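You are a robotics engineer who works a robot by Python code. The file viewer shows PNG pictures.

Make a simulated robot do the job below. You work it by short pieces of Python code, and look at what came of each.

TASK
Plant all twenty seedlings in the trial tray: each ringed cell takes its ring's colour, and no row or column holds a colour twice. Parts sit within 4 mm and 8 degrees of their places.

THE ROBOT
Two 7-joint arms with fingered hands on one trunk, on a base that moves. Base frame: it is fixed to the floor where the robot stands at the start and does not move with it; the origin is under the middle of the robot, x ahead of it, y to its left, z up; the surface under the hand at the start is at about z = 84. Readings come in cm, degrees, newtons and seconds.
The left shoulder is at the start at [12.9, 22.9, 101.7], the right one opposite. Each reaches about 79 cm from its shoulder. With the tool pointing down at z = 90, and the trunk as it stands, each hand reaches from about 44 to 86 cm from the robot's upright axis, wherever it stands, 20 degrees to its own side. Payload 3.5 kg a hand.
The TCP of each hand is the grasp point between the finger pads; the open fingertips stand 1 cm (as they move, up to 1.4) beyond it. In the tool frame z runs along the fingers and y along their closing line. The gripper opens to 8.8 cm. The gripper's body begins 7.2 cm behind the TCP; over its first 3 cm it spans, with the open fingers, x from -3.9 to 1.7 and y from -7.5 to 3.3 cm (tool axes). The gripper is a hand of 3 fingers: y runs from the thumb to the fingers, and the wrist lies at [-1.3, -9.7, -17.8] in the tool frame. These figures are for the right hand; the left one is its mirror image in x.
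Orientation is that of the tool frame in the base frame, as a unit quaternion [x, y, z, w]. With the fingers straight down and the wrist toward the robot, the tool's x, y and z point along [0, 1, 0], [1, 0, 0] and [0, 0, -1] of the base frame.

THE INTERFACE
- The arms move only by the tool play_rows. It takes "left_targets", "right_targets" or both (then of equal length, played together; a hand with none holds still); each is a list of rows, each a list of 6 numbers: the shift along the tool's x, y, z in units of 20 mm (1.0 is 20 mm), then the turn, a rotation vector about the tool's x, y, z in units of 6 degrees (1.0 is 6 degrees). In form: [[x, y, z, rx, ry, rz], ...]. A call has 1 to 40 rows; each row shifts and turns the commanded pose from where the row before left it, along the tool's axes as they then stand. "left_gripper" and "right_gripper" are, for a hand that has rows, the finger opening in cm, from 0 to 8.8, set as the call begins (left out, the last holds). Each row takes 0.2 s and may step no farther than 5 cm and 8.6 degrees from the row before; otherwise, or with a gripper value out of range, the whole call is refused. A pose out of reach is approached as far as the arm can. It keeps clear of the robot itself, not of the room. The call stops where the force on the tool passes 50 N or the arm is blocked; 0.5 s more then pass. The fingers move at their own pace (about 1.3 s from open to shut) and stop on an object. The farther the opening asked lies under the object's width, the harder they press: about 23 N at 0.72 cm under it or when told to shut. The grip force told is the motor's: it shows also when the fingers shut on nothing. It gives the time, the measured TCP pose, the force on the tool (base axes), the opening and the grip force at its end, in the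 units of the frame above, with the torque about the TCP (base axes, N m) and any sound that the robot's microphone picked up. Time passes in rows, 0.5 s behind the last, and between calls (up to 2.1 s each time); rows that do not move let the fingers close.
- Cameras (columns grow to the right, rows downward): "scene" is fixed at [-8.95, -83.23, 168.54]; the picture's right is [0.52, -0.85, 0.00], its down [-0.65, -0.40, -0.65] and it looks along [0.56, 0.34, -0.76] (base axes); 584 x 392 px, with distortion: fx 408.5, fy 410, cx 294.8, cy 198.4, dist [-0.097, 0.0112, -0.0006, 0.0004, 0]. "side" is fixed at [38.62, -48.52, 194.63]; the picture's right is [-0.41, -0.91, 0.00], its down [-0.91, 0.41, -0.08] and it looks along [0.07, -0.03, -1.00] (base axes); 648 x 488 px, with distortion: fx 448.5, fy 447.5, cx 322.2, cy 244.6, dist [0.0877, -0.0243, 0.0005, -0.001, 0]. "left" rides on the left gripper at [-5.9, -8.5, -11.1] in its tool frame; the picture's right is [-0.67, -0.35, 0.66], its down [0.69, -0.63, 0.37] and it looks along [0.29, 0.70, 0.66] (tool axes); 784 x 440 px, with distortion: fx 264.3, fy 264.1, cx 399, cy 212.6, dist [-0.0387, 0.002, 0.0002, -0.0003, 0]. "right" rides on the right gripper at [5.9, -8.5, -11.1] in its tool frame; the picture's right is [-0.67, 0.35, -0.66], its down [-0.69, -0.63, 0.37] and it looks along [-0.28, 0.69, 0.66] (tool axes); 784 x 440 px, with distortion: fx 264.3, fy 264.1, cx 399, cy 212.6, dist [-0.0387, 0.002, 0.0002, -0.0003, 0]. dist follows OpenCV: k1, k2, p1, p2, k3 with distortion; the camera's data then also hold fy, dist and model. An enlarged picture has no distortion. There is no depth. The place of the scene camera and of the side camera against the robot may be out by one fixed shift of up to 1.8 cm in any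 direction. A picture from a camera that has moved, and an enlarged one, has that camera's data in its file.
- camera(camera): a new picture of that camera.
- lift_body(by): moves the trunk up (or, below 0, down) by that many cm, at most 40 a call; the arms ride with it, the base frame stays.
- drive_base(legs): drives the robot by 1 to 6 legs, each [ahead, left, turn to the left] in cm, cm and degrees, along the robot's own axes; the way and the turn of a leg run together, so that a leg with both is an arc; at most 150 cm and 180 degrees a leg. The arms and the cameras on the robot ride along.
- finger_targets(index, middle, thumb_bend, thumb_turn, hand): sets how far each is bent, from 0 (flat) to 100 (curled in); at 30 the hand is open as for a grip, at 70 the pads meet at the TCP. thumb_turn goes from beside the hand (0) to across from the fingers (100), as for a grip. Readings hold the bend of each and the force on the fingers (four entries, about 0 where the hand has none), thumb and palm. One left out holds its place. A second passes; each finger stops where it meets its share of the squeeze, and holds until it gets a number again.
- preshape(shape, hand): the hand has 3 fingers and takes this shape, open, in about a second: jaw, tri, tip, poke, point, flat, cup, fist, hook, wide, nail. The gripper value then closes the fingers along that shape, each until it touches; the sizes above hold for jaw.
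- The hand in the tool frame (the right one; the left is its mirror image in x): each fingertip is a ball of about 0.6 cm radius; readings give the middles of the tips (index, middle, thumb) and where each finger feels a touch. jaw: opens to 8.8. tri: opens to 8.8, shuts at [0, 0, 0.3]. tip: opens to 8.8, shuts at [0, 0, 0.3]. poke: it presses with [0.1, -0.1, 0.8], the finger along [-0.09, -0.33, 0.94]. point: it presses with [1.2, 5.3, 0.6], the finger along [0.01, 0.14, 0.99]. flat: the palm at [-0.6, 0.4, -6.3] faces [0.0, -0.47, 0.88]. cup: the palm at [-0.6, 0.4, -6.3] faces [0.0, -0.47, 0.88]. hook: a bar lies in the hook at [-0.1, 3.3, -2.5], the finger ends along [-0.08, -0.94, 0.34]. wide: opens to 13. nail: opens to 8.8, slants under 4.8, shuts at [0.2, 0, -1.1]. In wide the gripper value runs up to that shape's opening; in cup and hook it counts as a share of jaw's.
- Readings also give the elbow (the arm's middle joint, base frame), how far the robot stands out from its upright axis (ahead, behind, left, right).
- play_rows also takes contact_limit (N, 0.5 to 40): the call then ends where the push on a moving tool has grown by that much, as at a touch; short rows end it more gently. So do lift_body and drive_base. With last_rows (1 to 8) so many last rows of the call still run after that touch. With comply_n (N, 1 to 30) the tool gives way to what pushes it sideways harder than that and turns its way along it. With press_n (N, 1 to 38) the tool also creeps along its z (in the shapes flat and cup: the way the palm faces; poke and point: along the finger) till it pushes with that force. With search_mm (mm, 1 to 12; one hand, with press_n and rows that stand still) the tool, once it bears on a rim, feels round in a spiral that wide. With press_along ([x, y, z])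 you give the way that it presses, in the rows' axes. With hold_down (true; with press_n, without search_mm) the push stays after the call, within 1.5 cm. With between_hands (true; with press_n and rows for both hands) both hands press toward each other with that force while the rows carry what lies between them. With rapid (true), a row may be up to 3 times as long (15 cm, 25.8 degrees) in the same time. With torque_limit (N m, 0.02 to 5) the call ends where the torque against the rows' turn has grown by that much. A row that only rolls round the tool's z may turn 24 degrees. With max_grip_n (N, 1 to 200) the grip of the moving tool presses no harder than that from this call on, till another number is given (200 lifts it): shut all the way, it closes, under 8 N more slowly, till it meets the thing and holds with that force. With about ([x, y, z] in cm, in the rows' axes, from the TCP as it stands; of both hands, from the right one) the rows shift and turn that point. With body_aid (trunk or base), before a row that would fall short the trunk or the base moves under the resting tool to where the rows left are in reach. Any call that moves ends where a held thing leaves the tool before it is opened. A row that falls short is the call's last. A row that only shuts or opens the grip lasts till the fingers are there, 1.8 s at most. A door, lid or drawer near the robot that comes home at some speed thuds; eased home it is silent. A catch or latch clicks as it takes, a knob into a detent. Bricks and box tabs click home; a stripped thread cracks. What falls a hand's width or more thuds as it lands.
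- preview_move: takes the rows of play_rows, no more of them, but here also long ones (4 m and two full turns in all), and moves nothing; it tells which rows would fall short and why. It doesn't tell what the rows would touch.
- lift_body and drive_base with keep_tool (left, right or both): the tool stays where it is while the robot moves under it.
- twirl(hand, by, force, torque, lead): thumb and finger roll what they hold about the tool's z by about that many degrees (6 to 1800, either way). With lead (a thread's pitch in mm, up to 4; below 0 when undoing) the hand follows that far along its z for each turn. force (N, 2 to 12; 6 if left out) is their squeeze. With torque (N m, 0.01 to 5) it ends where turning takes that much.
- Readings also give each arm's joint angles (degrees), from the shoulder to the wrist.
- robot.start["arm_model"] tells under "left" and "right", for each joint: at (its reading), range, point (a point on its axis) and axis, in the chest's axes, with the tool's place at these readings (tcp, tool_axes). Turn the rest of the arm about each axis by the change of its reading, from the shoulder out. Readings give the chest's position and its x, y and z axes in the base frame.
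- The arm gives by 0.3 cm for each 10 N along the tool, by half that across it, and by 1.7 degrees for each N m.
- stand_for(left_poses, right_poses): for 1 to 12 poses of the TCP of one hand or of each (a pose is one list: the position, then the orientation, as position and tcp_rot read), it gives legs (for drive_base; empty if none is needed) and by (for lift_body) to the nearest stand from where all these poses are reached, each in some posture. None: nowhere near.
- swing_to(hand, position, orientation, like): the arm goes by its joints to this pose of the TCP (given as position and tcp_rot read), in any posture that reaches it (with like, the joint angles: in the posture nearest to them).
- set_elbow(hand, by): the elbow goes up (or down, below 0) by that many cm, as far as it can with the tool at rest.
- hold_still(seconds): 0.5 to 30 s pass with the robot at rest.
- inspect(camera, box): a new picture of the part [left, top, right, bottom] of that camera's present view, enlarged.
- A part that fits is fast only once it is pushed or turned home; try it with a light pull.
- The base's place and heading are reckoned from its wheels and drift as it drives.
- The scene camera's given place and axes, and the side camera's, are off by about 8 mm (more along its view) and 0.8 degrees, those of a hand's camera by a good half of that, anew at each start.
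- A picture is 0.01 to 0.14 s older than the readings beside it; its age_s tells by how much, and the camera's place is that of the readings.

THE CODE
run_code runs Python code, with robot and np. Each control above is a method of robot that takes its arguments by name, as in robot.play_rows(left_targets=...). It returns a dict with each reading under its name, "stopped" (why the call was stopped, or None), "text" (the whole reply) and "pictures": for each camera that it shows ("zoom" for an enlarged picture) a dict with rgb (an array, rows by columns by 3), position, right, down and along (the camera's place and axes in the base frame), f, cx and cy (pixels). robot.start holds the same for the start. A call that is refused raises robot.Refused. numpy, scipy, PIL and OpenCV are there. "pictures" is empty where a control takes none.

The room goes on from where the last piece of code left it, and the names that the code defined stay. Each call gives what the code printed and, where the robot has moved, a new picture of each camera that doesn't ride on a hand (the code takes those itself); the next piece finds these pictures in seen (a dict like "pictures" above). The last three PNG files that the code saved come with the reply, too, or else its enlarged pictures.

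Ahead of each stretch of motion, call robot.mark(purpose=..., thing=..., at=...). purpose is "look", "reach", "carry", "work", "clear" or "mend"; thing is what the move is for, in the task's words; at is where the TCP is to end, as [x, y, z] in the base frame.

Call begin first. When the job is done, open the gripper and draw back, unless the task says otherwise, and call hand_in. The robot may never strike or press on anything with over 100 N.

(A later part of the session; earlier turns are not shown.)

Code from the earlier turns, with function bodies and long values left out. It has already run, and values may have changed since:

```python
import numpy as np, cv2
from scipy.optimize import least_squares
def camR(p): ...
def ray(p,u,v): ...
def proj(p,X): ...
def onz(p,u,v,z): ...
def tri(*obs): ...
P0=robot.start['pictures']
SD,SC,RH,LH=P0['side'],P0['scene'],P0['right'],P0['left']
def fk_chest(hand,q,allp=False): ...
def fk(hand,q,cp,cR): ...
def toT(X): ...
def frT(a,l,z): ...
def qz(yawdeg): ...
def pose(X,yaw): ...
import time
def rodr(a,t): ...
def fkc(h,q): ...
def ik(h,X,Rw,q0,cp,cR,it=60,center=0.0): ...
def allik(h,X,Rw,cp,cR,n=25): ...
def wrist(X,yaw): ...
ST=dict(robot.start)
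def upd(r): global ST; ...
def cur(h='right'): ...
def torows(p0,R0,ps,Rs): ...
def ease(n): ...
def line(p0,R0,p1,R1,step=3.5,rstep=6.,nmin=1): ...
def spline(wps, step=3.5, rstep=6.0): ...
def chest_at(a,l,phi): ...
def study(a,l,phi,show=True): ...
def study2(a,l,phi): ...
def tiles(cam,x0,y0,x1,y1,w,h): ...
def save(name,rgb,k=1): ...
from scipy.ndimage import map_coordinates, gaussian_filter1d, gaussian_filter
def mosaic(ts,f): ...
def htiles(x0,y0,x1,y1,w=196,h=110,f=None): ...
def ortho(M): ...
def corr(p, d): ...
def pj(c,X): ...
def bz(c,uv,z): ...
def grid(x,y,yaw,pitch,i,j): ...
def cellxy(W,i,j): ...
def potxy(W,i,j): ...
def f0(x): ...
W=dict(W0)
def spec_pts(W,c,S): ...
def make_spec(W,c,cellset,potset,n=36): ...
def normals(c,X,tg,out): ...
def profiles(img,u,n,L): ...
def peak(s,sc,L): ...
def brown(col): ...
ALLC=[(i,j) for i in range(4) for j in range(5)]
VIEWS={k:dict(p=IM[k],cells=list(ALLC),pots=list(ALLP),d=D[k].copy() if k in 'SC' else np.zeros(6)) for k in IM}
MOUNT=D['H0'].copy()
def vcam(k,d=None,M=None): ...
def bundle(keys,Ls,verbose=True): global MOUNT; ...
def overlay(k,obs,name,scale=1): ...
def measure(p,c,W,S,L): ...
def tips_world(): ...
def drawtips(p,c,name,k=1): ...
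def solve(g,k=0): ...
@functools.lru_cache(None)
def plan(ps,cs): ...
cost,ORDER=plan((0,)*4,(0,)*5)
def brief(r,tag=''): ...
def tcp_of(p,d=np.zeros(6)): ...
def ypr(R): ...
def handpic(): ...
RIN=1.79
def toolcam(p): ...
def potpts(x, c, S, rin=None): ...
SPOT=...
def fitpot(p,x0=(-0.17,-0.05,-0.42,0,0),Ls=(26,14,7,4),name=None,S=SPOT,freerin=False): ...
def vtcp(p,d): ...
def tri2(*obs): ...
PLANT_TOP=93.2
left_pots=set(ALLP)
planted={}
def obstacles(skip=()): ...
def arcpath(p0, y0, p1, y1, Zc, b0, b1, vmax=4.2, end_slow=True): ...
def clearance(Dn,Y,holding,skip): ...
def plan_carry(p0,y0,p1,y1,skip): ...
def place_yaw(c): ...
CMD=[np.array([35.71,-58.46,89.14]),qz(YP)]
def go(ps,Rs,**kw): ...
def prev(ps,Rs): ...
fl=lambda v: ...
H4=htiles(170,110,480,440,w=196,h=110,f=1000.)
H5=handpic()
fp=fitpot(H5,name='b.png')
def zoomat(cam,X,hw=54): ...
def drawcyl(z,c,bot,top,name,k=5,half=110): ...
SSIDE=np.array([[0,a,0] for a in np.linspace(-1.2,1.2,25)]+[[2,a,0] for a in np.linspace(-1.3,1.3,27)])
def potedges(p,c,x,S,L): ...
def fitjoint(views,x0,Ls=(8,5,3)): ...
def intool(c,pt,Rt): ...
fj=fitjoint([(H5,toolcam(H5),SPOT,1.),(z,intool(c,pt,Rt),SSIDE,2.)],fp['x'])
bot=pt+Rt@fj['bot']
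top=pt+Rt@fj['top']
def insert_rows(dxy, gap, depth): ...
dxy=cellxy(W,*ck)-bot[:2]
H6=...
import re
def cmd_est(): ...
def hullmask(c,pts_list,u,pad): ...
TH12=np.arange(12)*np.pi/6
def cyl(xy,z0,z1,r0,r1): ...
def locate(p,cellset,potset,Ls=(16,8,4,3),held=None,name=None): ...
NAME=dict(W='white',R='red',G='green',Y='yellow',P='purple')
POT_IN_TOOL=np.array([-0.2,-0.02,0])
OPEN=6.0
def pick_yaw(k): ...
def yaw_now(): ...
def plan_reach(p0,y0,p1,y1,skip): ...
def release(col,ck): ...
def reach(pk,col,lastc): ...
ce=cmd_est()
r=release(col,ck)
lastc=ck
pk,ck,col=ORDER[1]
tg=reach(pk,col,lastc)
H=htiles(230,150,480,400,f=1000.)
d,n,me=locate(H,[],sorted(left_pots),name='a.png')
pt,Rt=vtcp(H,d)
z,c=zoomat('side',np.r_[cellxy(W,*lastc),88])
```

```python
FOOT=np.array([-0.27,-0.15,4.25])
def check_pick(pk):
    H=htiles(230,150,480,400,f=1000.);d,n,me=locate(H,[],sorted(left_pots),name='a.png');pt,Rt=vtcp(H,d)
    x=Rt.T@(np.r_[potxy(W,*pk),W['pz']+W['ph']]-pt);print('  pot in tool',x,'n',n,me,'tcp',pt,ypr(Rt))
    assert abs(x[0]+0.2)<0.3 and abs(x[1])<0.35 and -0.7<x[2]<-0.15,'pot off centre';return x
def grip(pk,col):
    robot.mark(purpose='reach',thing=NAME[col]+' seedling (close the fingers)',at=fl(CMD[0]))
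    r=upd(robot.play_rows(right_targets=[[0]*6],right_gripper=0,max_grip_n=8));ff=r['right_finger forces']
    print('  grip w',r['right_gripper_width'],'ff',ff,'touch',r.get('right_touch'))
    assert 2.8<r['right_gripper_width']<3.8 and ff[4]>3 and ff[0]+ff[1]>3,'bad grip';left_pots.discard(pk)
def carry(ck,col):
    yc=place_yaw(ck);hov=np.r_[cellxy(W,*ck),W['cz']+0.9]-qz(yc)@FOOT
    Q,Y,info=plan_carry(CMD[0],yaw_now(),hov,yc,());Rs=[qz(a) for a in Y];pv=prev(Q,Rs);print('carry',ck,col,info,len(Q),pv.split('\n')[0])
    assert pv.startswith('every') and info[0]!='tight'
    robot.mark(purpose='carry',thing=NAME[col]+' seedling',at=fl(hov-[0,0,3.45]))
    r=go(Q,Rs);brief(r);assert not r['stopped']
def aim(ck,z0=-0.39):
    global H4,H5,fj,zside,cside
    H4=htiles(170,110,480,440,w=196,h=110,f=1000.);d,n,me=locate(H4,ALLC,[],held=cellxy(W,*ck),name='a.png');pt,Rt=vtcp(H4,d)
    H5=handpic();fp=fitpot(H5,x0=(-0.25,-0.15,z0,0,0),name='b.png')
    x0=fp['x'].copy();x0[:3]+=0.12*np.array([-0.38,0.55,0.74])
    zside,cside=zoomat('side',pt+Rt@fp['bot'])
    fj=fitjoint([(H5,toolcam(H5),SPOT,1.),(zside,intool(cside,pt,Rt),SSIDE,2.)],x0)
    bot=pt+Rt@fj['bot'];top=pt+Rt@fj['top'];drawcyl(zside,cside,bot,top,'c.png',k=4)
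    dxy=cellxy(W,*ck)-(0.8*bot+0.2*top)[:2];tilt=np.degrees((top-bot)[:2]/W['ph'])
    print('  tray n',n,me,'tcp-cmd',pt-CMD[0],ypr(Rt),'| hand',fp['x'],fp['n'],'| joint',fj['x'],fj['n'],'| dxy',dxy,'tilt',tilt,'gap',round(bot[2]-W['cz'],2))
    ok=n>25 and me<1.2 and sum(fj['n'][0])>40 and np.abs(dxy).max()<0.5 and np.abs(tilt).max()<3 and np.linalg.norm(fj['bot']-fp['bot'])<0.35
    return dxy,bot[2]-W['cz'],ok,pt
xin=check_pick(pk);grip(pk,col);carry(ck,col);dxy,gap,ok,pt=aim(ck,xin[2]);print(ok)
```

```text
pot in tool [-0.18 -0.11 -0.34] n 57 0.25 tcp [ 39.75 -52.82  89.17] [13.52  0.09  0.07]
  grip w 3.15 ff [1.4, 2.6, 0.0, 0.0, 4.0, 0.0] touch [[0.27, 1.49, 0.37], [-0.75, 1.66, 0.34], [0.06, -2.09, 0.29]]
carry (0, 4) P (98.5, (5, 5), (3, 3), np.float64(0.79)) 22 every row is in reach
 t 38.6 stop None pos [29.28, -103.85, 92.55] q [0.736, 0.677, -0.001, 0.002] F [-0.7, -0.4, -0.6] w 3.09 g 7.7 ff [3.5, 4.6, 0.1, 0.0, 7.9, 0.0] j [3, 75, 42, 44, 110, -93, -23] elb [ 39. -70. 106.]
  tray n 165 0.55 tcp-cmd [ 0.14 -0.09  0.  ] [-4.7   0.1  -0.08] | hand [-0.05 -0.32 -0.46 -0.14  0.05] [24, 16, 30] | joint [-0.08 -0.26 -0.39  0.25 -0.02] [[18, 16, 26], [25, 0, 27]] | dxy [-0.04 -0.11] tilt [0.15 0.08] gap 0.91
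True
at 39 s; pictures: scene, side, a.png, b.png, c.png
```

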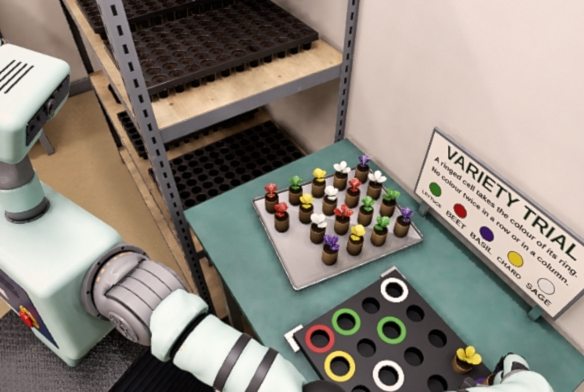

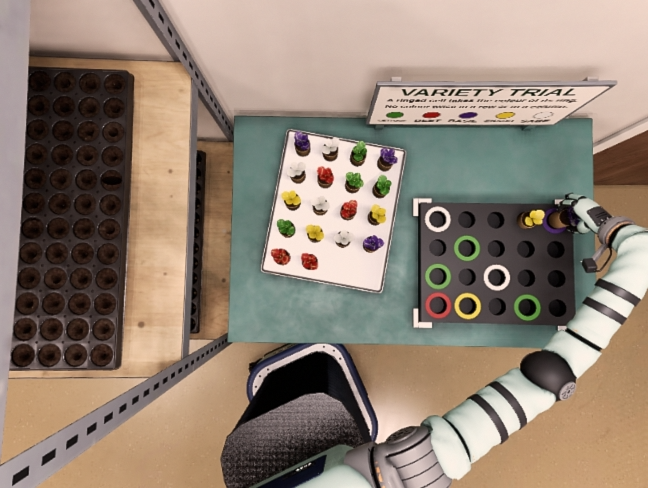

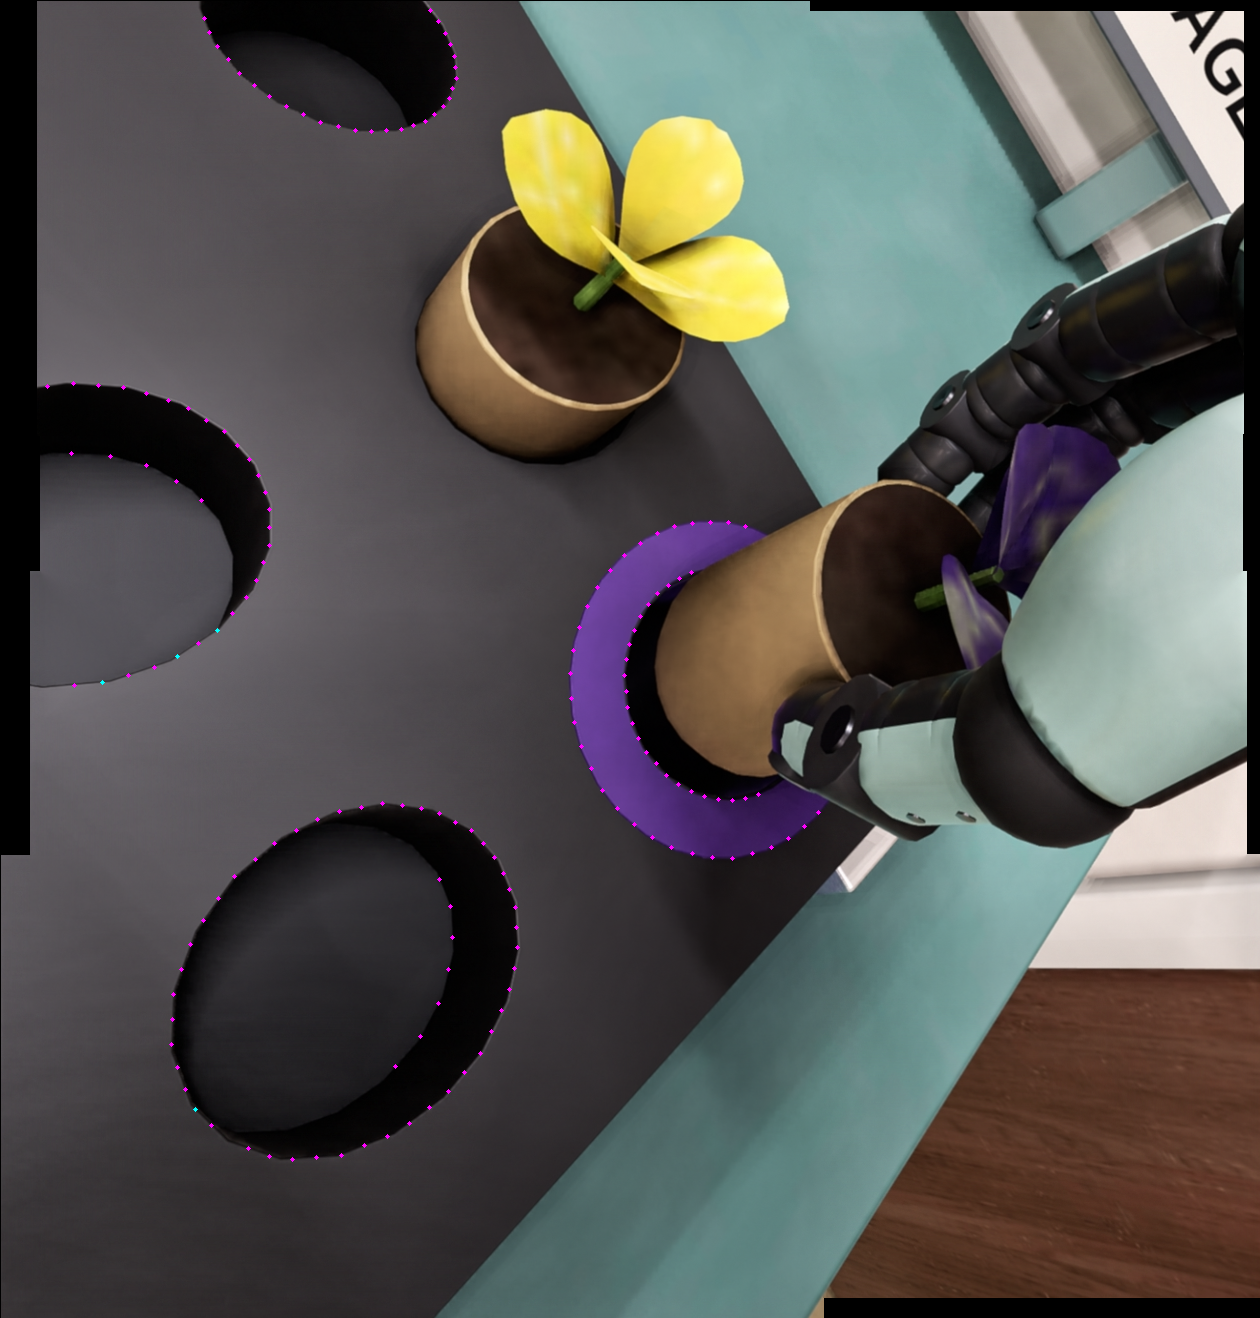

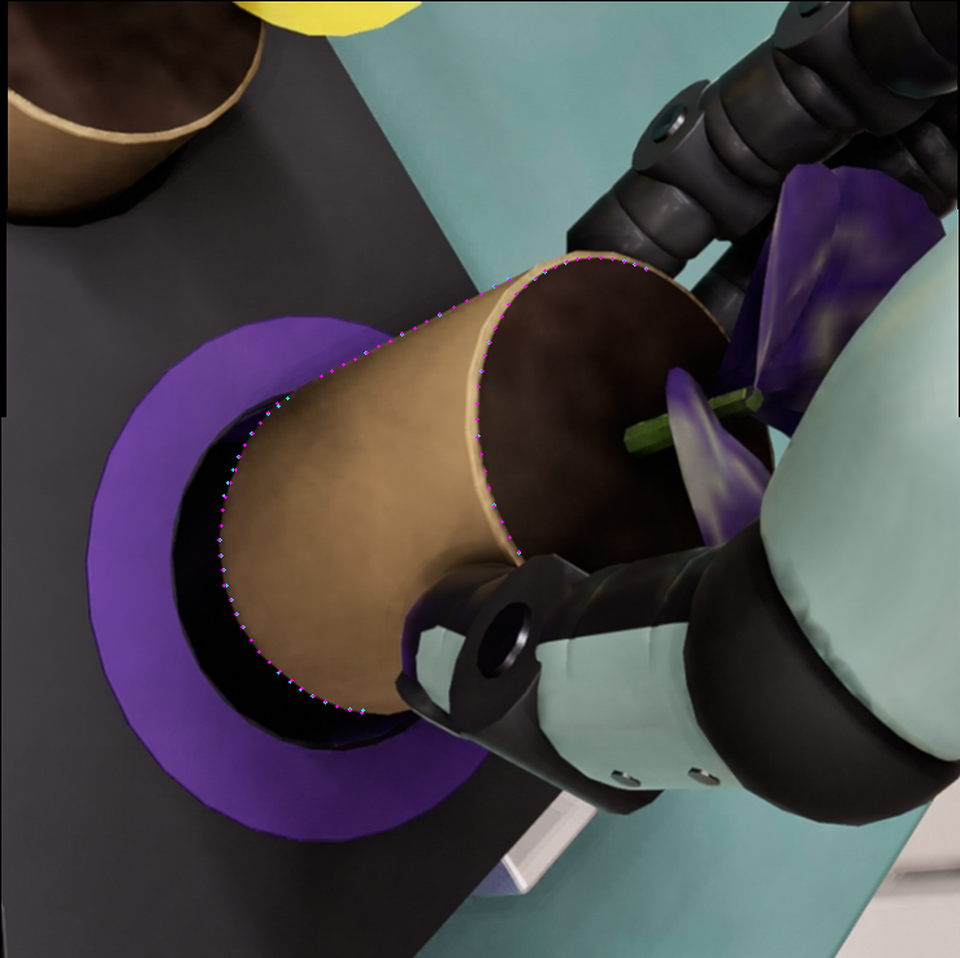

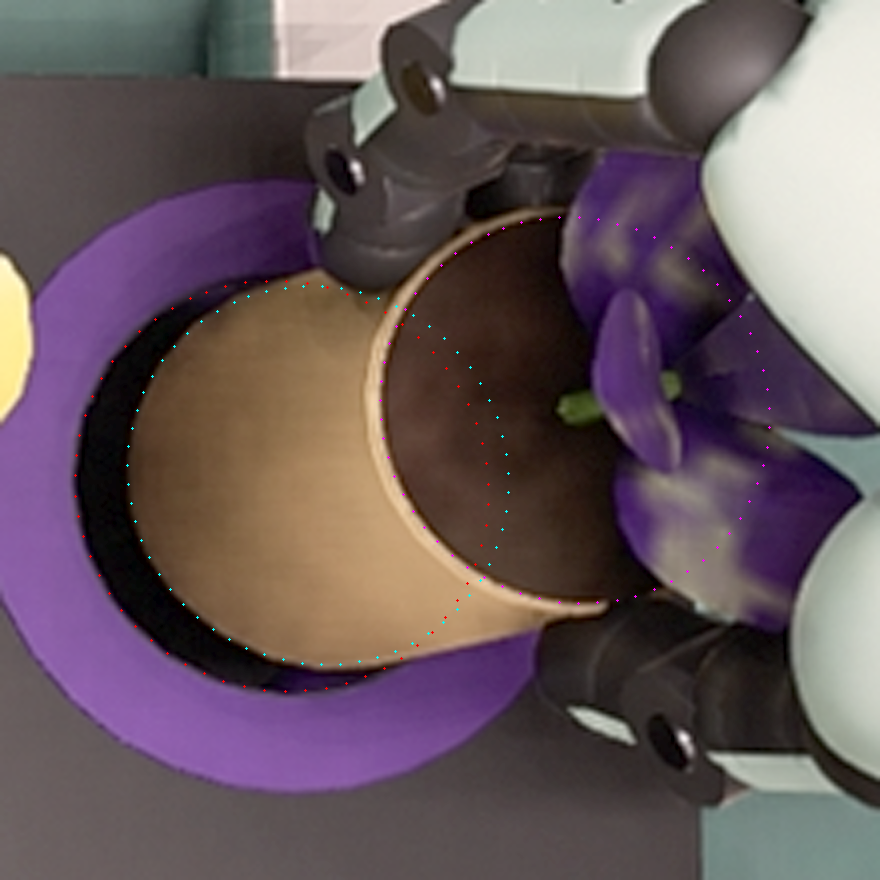

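```python
def grip(pk,col):
    robot.mark(purpose='reach',thing=NAME[col]+' seedling (close the fingers)',at=fl(CMD[0]))
    r=upd(robot.play_rows(right_targets=[[0]*6]*2,right_gripper=0,max_grip_n=8));ff=r['right_finger forces']
    print('  grip w',r['right_gripper_width'],'ff',ff,'touch',r.get('right_touch'))
    assert 2.8<r['right_gripper_width']<3.8 and ff[4]>2.5 and ff[0]+ff[1]>2.5,'bad grip';left_pots.discard(pk)
def insert(ck,dxy,gap,pt):
    offs=insert_rows(dxy,gap,W['hd']-0.08);p0=CMD[0].copy()
    r=go([p0+o for o in offs],[CMD[1]]*len(offs),contact_limit=4)
    if r['stopped']: CMD[0][2]=cmd_est()[2]
    H=htiles(230,110,480,440,w=196,h=110,f=1000.);d,n,me=locate(H,ALLC,[],held=cellxy(W,*ck));p2,R2=vtcp(H,d)
    depth=pt[2]-p2[2]-gap
    print('  insert',(r['stopped'] or 'no stop')[:18],'of',len(offs),'F',r['right_force'],'depth',round(depth,2),'moved',(p2-pt)[:2],'n',n,'w',r['right_gripper_width'])
    assert depth>2.25,'not down'
def seated(ck):
    C=cellxy(W,*ck);z,c=zoomat('side',np.r_[C,88.]);Rw=qz(0);pw=np.r_[C,W['pz']+W['ph']]
    S=np.array([[2,a,0] for a in np.linspace(-1.6,1.6,33)]);ct=intool(c,pw,Rw);S_,m,n=potedges(z,ct,np.zeros(5),S,6)
    if len(S_)<8: return None
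    f=lambda y:np.sum((pj(ct,potpts(np.r_[y,0,0,0],ct,S_)[0])-m)*n,1)
    s=least_squares(f,np.zeros(2),loss='soft_l1');return (Rw[:2,:2]@s.x).round(2),len(S_)
def finish(k):
    global lastc
    pk,ck,col=ORDER[k];insert(ck,dxy,gap,pt);release(col,ck);lastc=ck
def start(k):
    global dxy,gap,ok,pt
    pk,ck,col=ORDER[k];print('---',k);reach(pk,col,lastc);print('  last rim offset',seated(lastc))
    xin=check_pick(pk);grip(pk,col);carry(ck,col);dxy,gap,ok,pt=aim(ck,xin[2]);assert ok,'aim unsure'
finish(1);start(2)
```

```text
insert stopped in row 11  of 11 F [-0.3, -0.4, 0.2] depth 2.43 moved [-0.06 -0.14] n 96 w 3.15
--- 2
reach (4, 1) R (95.5, (1.2, 2), (2, 3), np.float64(0.43)) 23 every row is in reach
 t 48.7 stop None pos [43.38, -47.25, 89.11] q [0.618, 0.786, 0.001, 0.001] F [0.7, -1.3, 0.3] w 6.06 g 0.1 ff [0.1, 0.1, 0.1, 0.0, 0.0, 0.0] j [39, 64, -32, 130, 72, -92, 76] elb [ 48. -59. 102.]
  last rim offset (array([-0.02, -0.09]), 33)
  pot in tool [-0.14  0.   -0.35] n 54 0.26 tcp [ 43.49 -47.28  89.15] [13.68  0.31 -0.1 ]
  grip w 3.21 ff [4.8, 2.3, 0.0, 0.0, 6.8, 0.0] touch [[0.39, 1.64, 0.3], [-0.73, 1.67, 0.27], [0.06, -1.98, 0.35]]
carry (0, 1) R (98.5, (5, 5), (5, 8), np.float64(1.0)) 18 every row is in reach
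 t 54.7 stop None pos [37.57, -85.39, 92.44] q [0.574, 0.819, 0.002, 0.0] F [0.9, -0.2, -0.1] w 3.14 g 7.7 ff [5.0, 2.3, 0.0, 0.0, 7.1, 0.0] j [-2, 69, 33, 84, 116, -93, -9] elb [ 37. -70. 103.]
  tray n 275 0.62 tcp-cmd [ 0.07 -0.19 -0.03] [19.92  0.03  0.1 ] | hand [-0.11 -0.32 -0.49 -0.21  0.36] [24, 16, 30] | joint [-0.13 -0.26 -0.41  0.21  0.42] [[20, 16, 29], [25, 0, 26]] | dxy [0.1  0.07] tilt [ 0.31 -0.42] gap 0.89
at 55 s; pictures: scene, side, a.png, b.png, c.png
```

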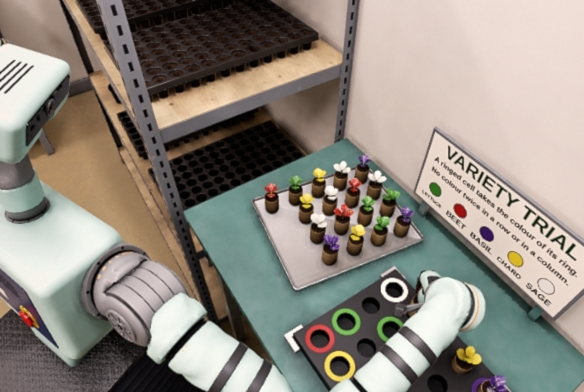

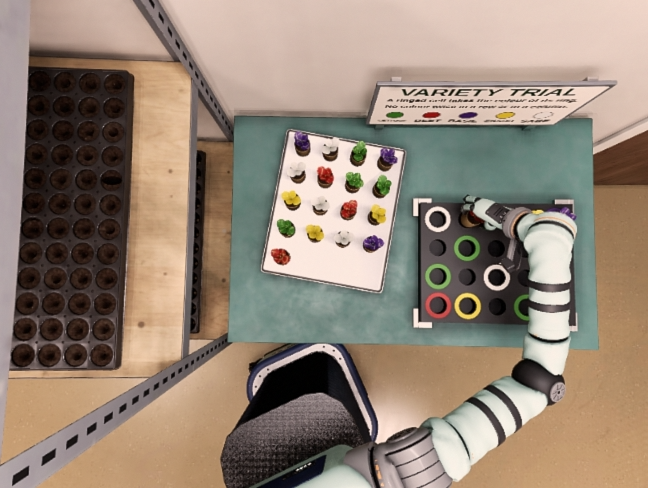

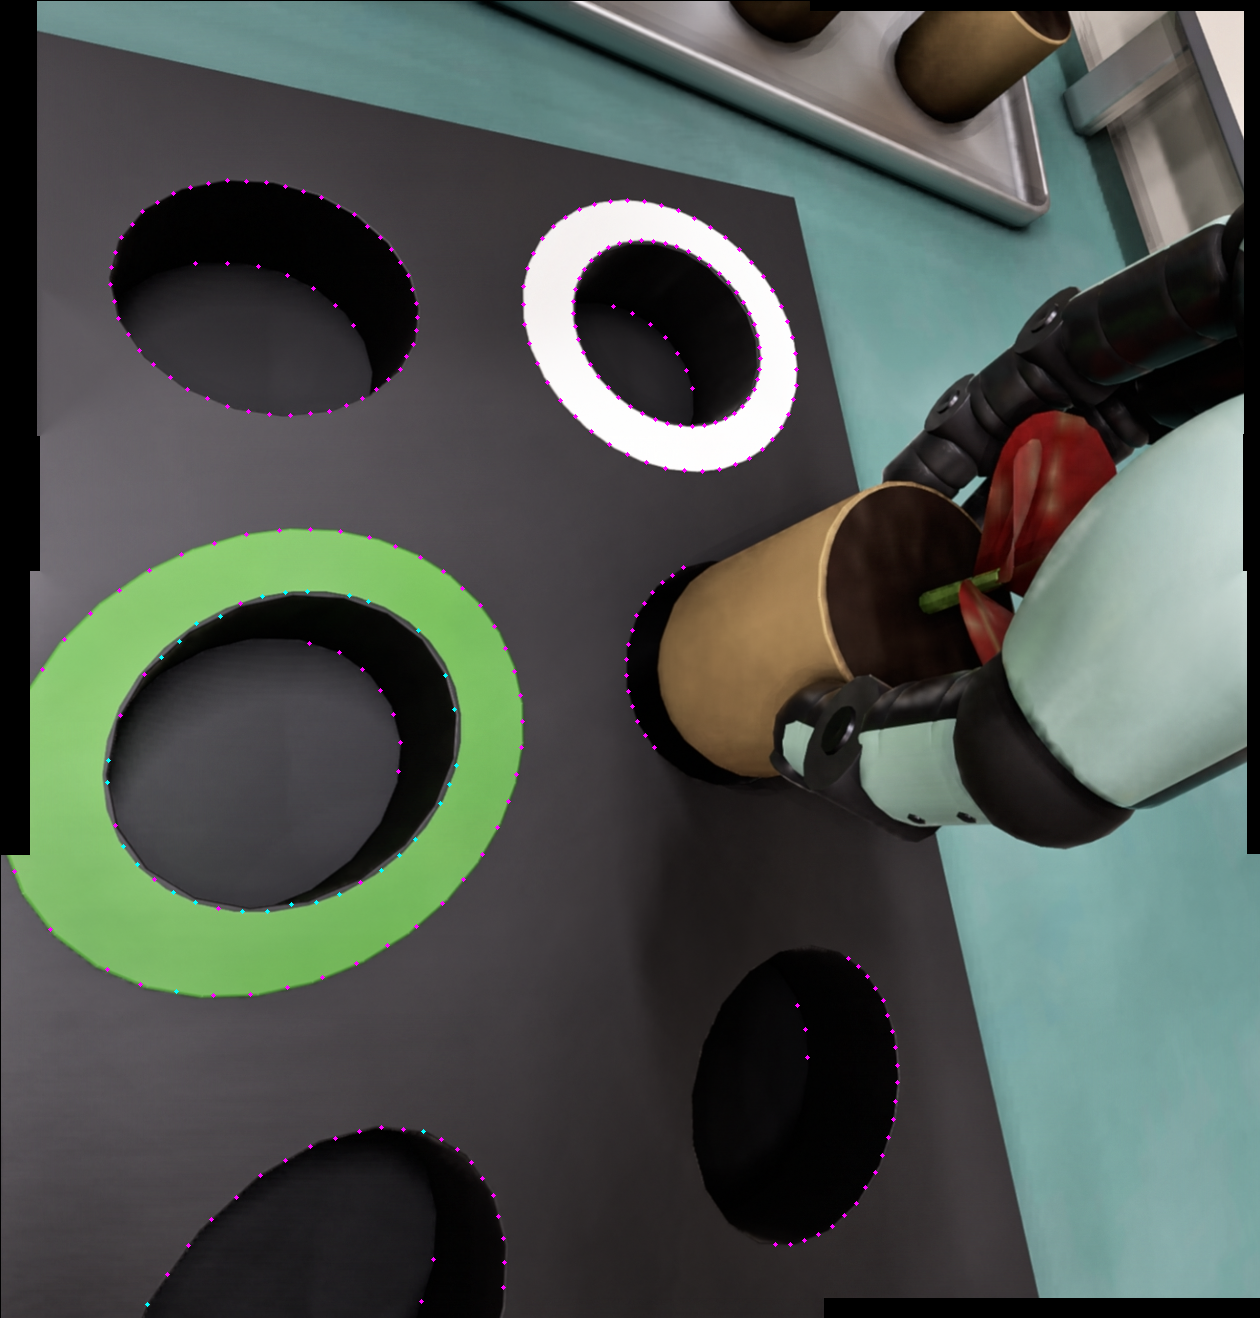

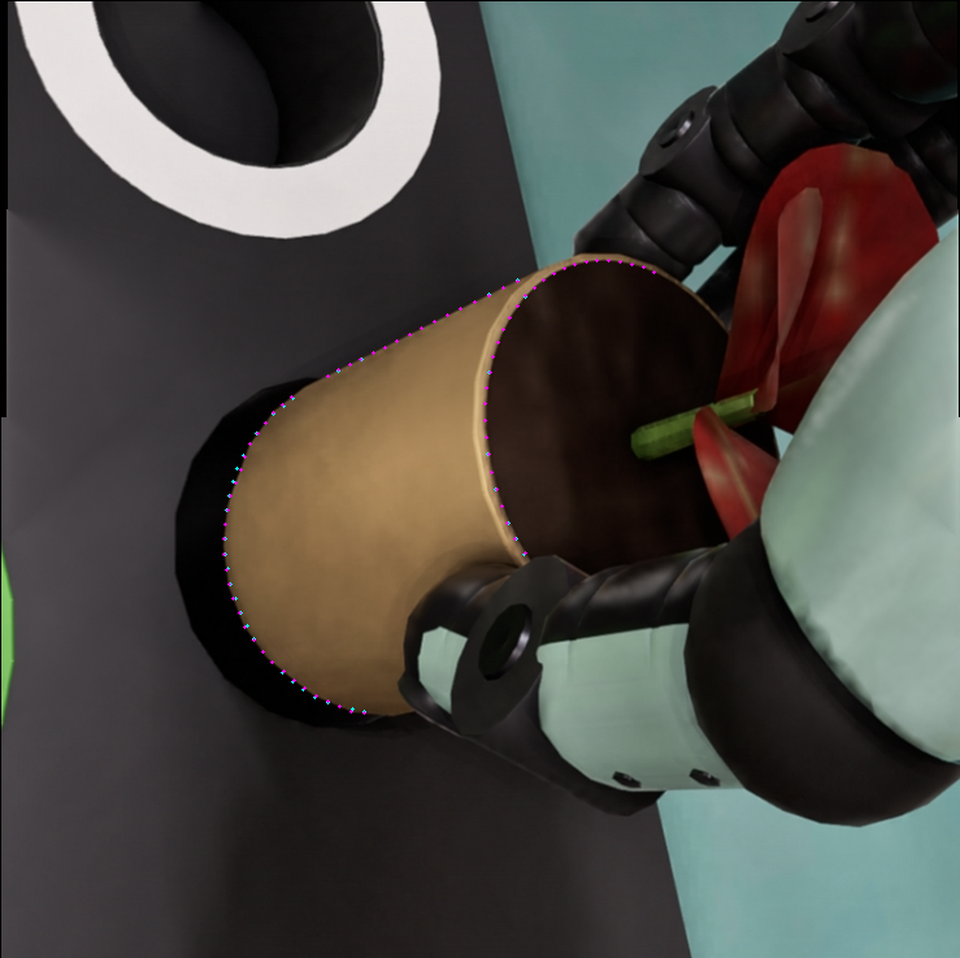

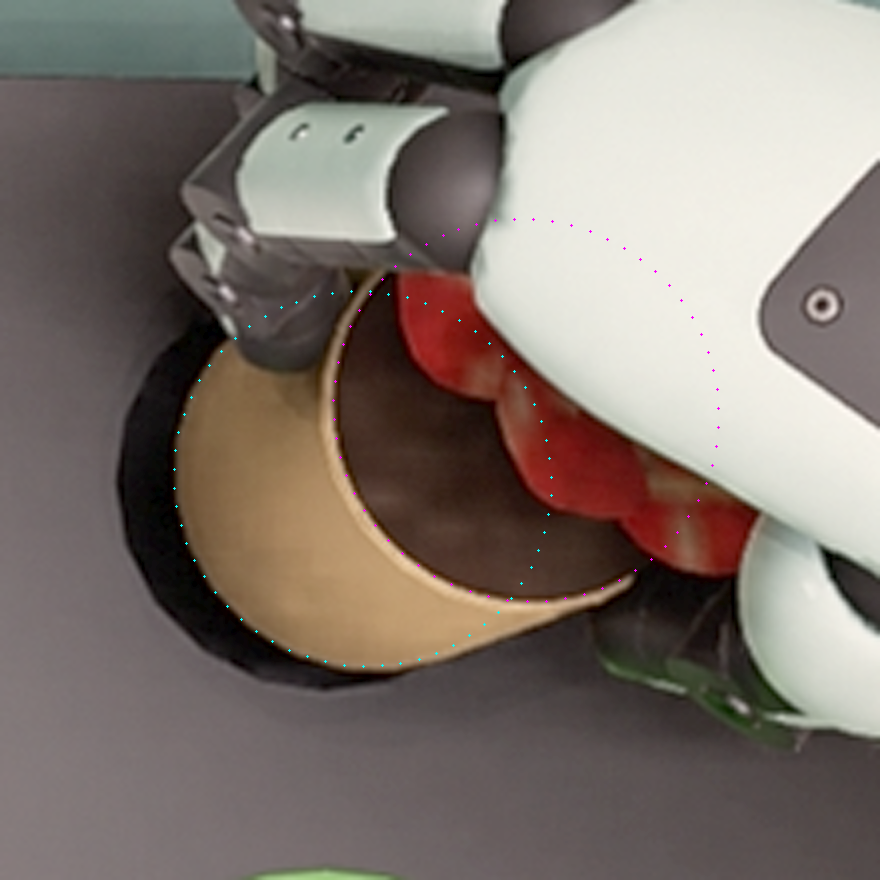

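```python
FOOT=np.array([-0.15,-0.24,4.24]);POT_IN_TOOL=np.array([-0.2,-0.08,0])
def start(k):
    global dxy,gap,ok,pt,pk,ck,col
    pk,ck,col=ORDER[k];print('---',k);reach(pk,col,lastc);print('  last rim offset',seated(lastc))
    xin=check_pick(pk);grip(pk,col);carry(ck,col);dxy,gap,ok,pt=aim(ck,xin[2]);assert ok,'aim unsure'
def summary_pics():
    z=robot.inspect(camera='side',box=[250,115,590,340])['pictures']['zoom'];save('a.png',z['rgb'],1.6)
    save('b.png',H4['rgb'],0.6)
t=time.time()
for k in (3,4,5):
    finish(k-1);start(k)
print(time.time()-t);summary_pics()
```

```text
insert stopped in row 11  of 11 F [0.3, -0.2, 1.9] depth 2.46 moved [0.16 0.2 ] n 190 w 3.15
--- 3
reach (4, 0) R (95.5, (1.2, 2), (2.5, 4), np.float64(0.38)) 20 every row is in reach
 t 63.6 stop None pos [47.58, -41.68, 88.97] q [0.618, 0.786, 0.001, 0.001] F [0.5, 1.1, 0.6] w 5.92 g 0.0 ff [0.1, 0.0, 0.0, 0.1, 0.1, 0.1] j [49, 51, -38, 120, 70, -99, 79] elb [ 51. -52. 100.]
  last rim offset (array([0.09, 0.  ]), 28)
  pot in tool [-0.06 -0.23 -0.56] n 26 0.3 tcp [ 47.56 -41.7   88.95] [13.75  0.27  0.02]
  grip w 3.3 ff [3.3, 1.6, 0.0, 0.1, 4.8, 0.0] touch [[0.25, 1.68, 0.27], [-0.89, 1.71, 0.33], [-0.11, -2.0, 0.22]]
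carry (1, 4) R (98.5, (6, 10), (5, 8), np.float64(0.88)) 24 every row is in reach
 t 71.5 stop None pos [23.08, -100.91, 92.64] q [0.594, 0.804, 0.0, 0.0] F [-0.2, 0.5, -0.6] w 3.14 g 8.0 ff [4.5, 2.3, 0.0, 0.0, 6.8, 0.0] j [-4, 71, 55, 48, 123, -116, -33] elb [ 36. -71. 105.]
  tray n 290 0.39 tcp-cmd [ 0.16  0.01 -0.06] [17.09  0.11  0.05] | hand [-0.13 -0.23 -0.66  0.4   0.61] [21, 16, 30] | joint [-0.16 -0.16 -0.59  0.99  0.51] [[17, 13, 20], [25, 0, 22]] | dxy [-0.17 -0.03] tilt [ 0.98 -0.24] gap 1.04
  insert no stop of 12 F [-0.7, 0.3, 3.8] depth 2.45 moved [-0.13 -0.05] n 160 w 3.16
--- 4
reach (3, 0) G (95.5, (1.2, 2), (2, 3), np.float64(0.44)) 24 every row is in reach
 t 82.2 stop None pos [53.17, -45.53, 89.18] q [0.618, 0.786, -0.002, 0.003] F [0.1, 0.8, 0.0] w 6.25 g 0.2 ff [0.0, 0.0, 0.1, 0.1, 0.0, 0.1] j [48, 48, -29, 107, 71, -95, 62] elb [ 51. -51.  99.]
  last rim offset (array([ 0.12, -0.15]), 31)
  pot in tool [-0.05 -0.21 -0.44] n 31 0.34 tcp [ 53.15 -45.55  89.06] [13.64  0.2  -0.29]
  grip w 3.1 ff [3.0, 1.9, 0.0, 0.1, 4.8, 0.0] touch [[0.29, 1.52, 0.29], [-0.79, 1.51, 0.34], [-0.11, -2.22, 0.26]]
carry (0, 2) G (99.2, (5, 5), (4, 4), np.float64(0.87)) 21 every row is in reach
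 t 89.4 stop None pos [35.09, -91.49, 92.61] q [0.573, 0.819, 0.0, 0.003] F [-0.7, 0.4, -1.1] w 3.21 g 5.6 ff [3.2, 2.0, 0.0, 0.0, 4.8, 0.0] j [5, 66, 41, 70, 117, -107, -16] elb [ 38. -69. 102.]
  tray n 227 0.62 tcp-cmd [ 0.18 -0.05 -0.05] [20.15  0.23 -0.14] | hand [-0.07 -0.46 -0.58 -0.5   0.86] [24, 16, 30] | joint [-0.1  -0.41 -0.52 -0.01  0.73] [[22, 14, 27], [25, 0, 26]] | dxy [0.   0.02] tilt [ 0.01 -0.55] gap 0.97
  insert stopped in row 11  of 11 F [0.3, -0.6, 1.5] depth 2.44 moved [-0.05  0.07] n 115 w 3.08
--- 5
reach (3, 2) W (95.5, (1.2, 2), (2.5, 4), np.float64(0.36)) 18 every row is in reach
 t 98.5 stop None pos [45.43, -56.67, 89.24] q [0.618, 0.786, 0.001, 0.002] F [0.4, -0.8, -0.3] w 5.99 g 0.0 ff [0.0, 0.1, 0.0, 0.1, 0.1, 0.0] j [23, 59, -7, 120, 79, -91, 50] elb [ 44. -62.  98.]
  last rim offset (array([-0.05, -0.06]), 29)
  pot in tool [-0.04 -0.26 -0.42] n 65 0.25 tcp [ 45.53 -56.75  89.08] [13.76  0.3  -0.13]
  grip w 2.98 ff [4.4, 2.7, 0.0, 0.0, 6.6, 0.0] touch [[0.47, 1.53, 0.4], [-0.77, 1.6, 0.37], [-0.05, -2.01, 0.32]]
carry (0, 0) W (98.5, (4, 3.5), (5, 8), np.float64(0.76)) 15 every row is in reach
 t 103.9 stop None pos [40.79, -79.18, 92.48] q [0.574, 0.819, -0.001, 0.001] F [-0.9, 0.1, -0.8] w 3.03 g 8.3 ff [5.1, 2.9, 0.1, 0.0, 7.8, 0.1] j [7, 61, 30, 94, 107, -99, 4] elb [ 38. -67.  99.]
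  tray n 135 0.41 tcp-cmd [ 0.19 -0.06 -0.06] [19.89  0.33 -0.19] | hand [-0.04 -0.36 -0.5   0.32  0.65] [21, 16, 30] | joint [-0.06 -0.3  -0.41  0.77  0.92] [[21, 16, 30], [25, 0, 27]] | dxy [-0.06 -0.03] tilt [ 0.71 -0.41] gap 0.86
121.6536021232605
at 104 s; pictures: scene, side, c.png, a.png, b.png
```

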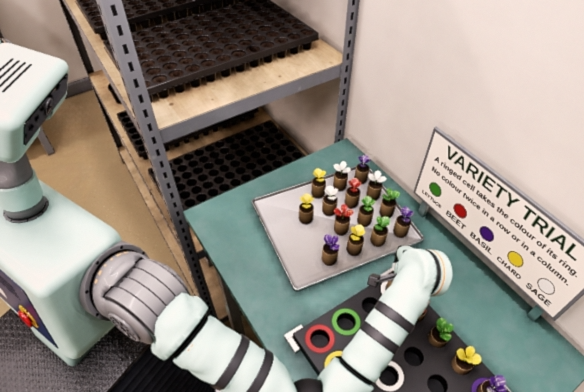

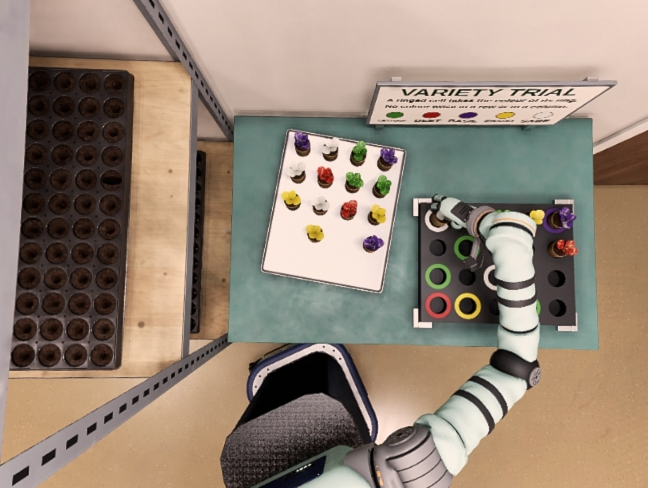

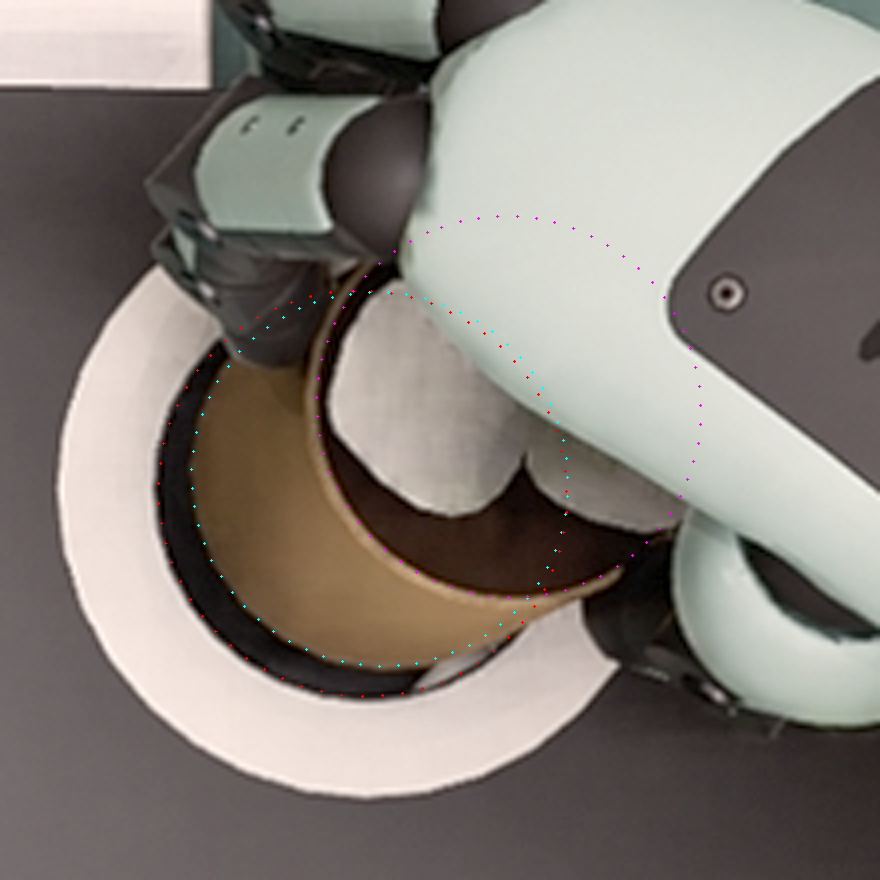

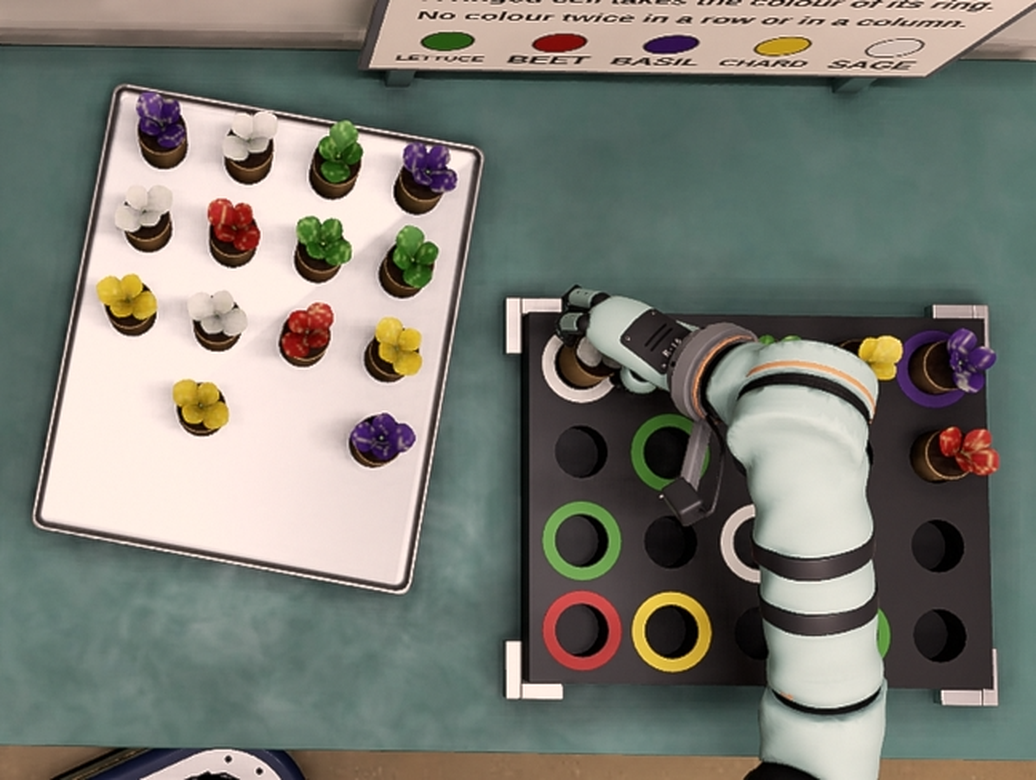

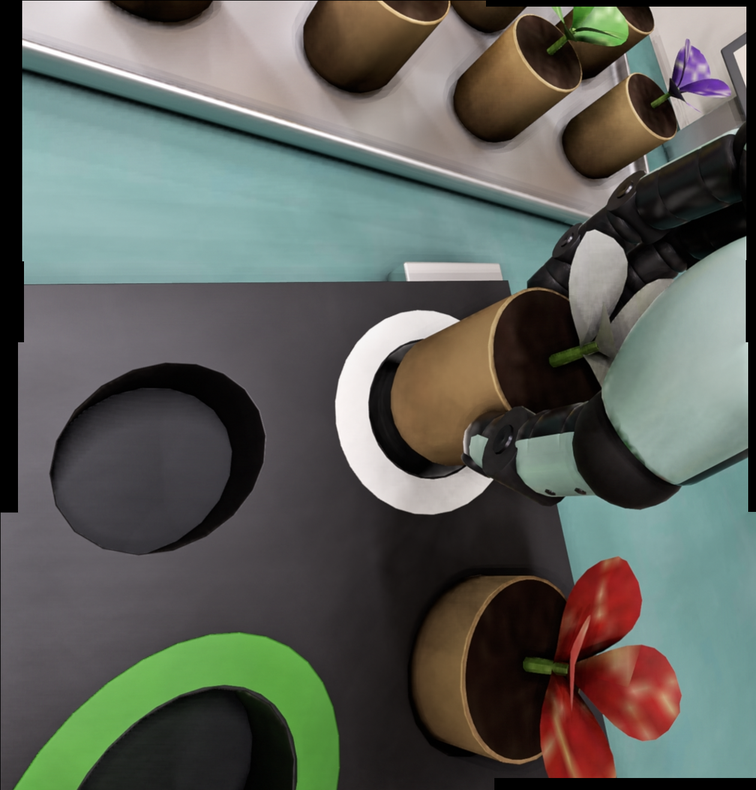

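```python
def tips_prev(rows):
    t=robot.preview_move(right_targets=rows)['text'];return np.array(eval(re.search(r'\[\[.*\]\]',t).group(0)))
def resync():
    t0=tips_prev([[0]*6]);ax=[]
    for k in range(3):
        r=[0.]*6;r[k]=-60.;ax.append(-(tips_prev([r])-t0).mean(0)/120)
    R=ortho(np.array(ax).T);return (t0-np.array(ST['right_fingertips'])@R.T).mean(0),R
p_,R_=resync();print(p_,ypr(R_),CMD[0],ypr(CMD[1]),'vision',pt)
def armclear(ps,Rs):
    cp=np.array(ST['chest position']);cR=np.array(ST['chest axes']).T;q=np.array(ST['right_joint angles']);O=obstacles();m=99
    for p,R in zip(ps,Rs):
        q,e,pts,_=ik('right',p,R,q,cp,cR,it=6)
        P=np.r_[np.linspace(pts[2],pts[3],6),np.linspace(pts[3],pts[5],9)];PT_=toT(P)
        dh=np.maximum(np.linalg.norm(P[:,None,:2]-O[None],axis=2)-2.4,0);dv=np.maximum(P[:,2:3]-PLANT_TOP,0)
        m=min(m,np.hypot(dh,dv).min()-5.0)
        dA=np.maximum(45.5-PT_[:,0],0);m=min(m,(np.hypot(dA,PT_[:,2]-W['cz'])-5.0).min())
    return round(float(m),1),toT(pts[3]).round(0)
pk2=ORDER[6][0];y=pick_yaw(pk2);tg=np.r_[potxy(W,*pk2),89.1]
Q,Y,info=plan_reach(CMD[0]-[0,0,3.4],yaw_now(),tg,y,(('p',pk2),));print(armclear([CMD[0]-[0,0,3.4]]+list(Q),[CMD[1]]+[qz(a) for a in Y]))
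print('sign corners',toT(tri((SD,367,124),(SC,414,193))[0]),toT(tri((SD,377,81),(SC,435,127))[0]))
```

```text
[ 40.78 -79.24  92.49] [19.99  0.11 -0.07] [ 40.66 -79.13  92.55] [20.03  0.    0.  ] vision [ 40.85 -79.19  92.49]
(4.7, array([ 47., -56.,  97.]))
sign corners [ 92.61 -37.49  88.96] [ 93.18 -37.13 110.62]
at 104 s; pictures: scene, side
```

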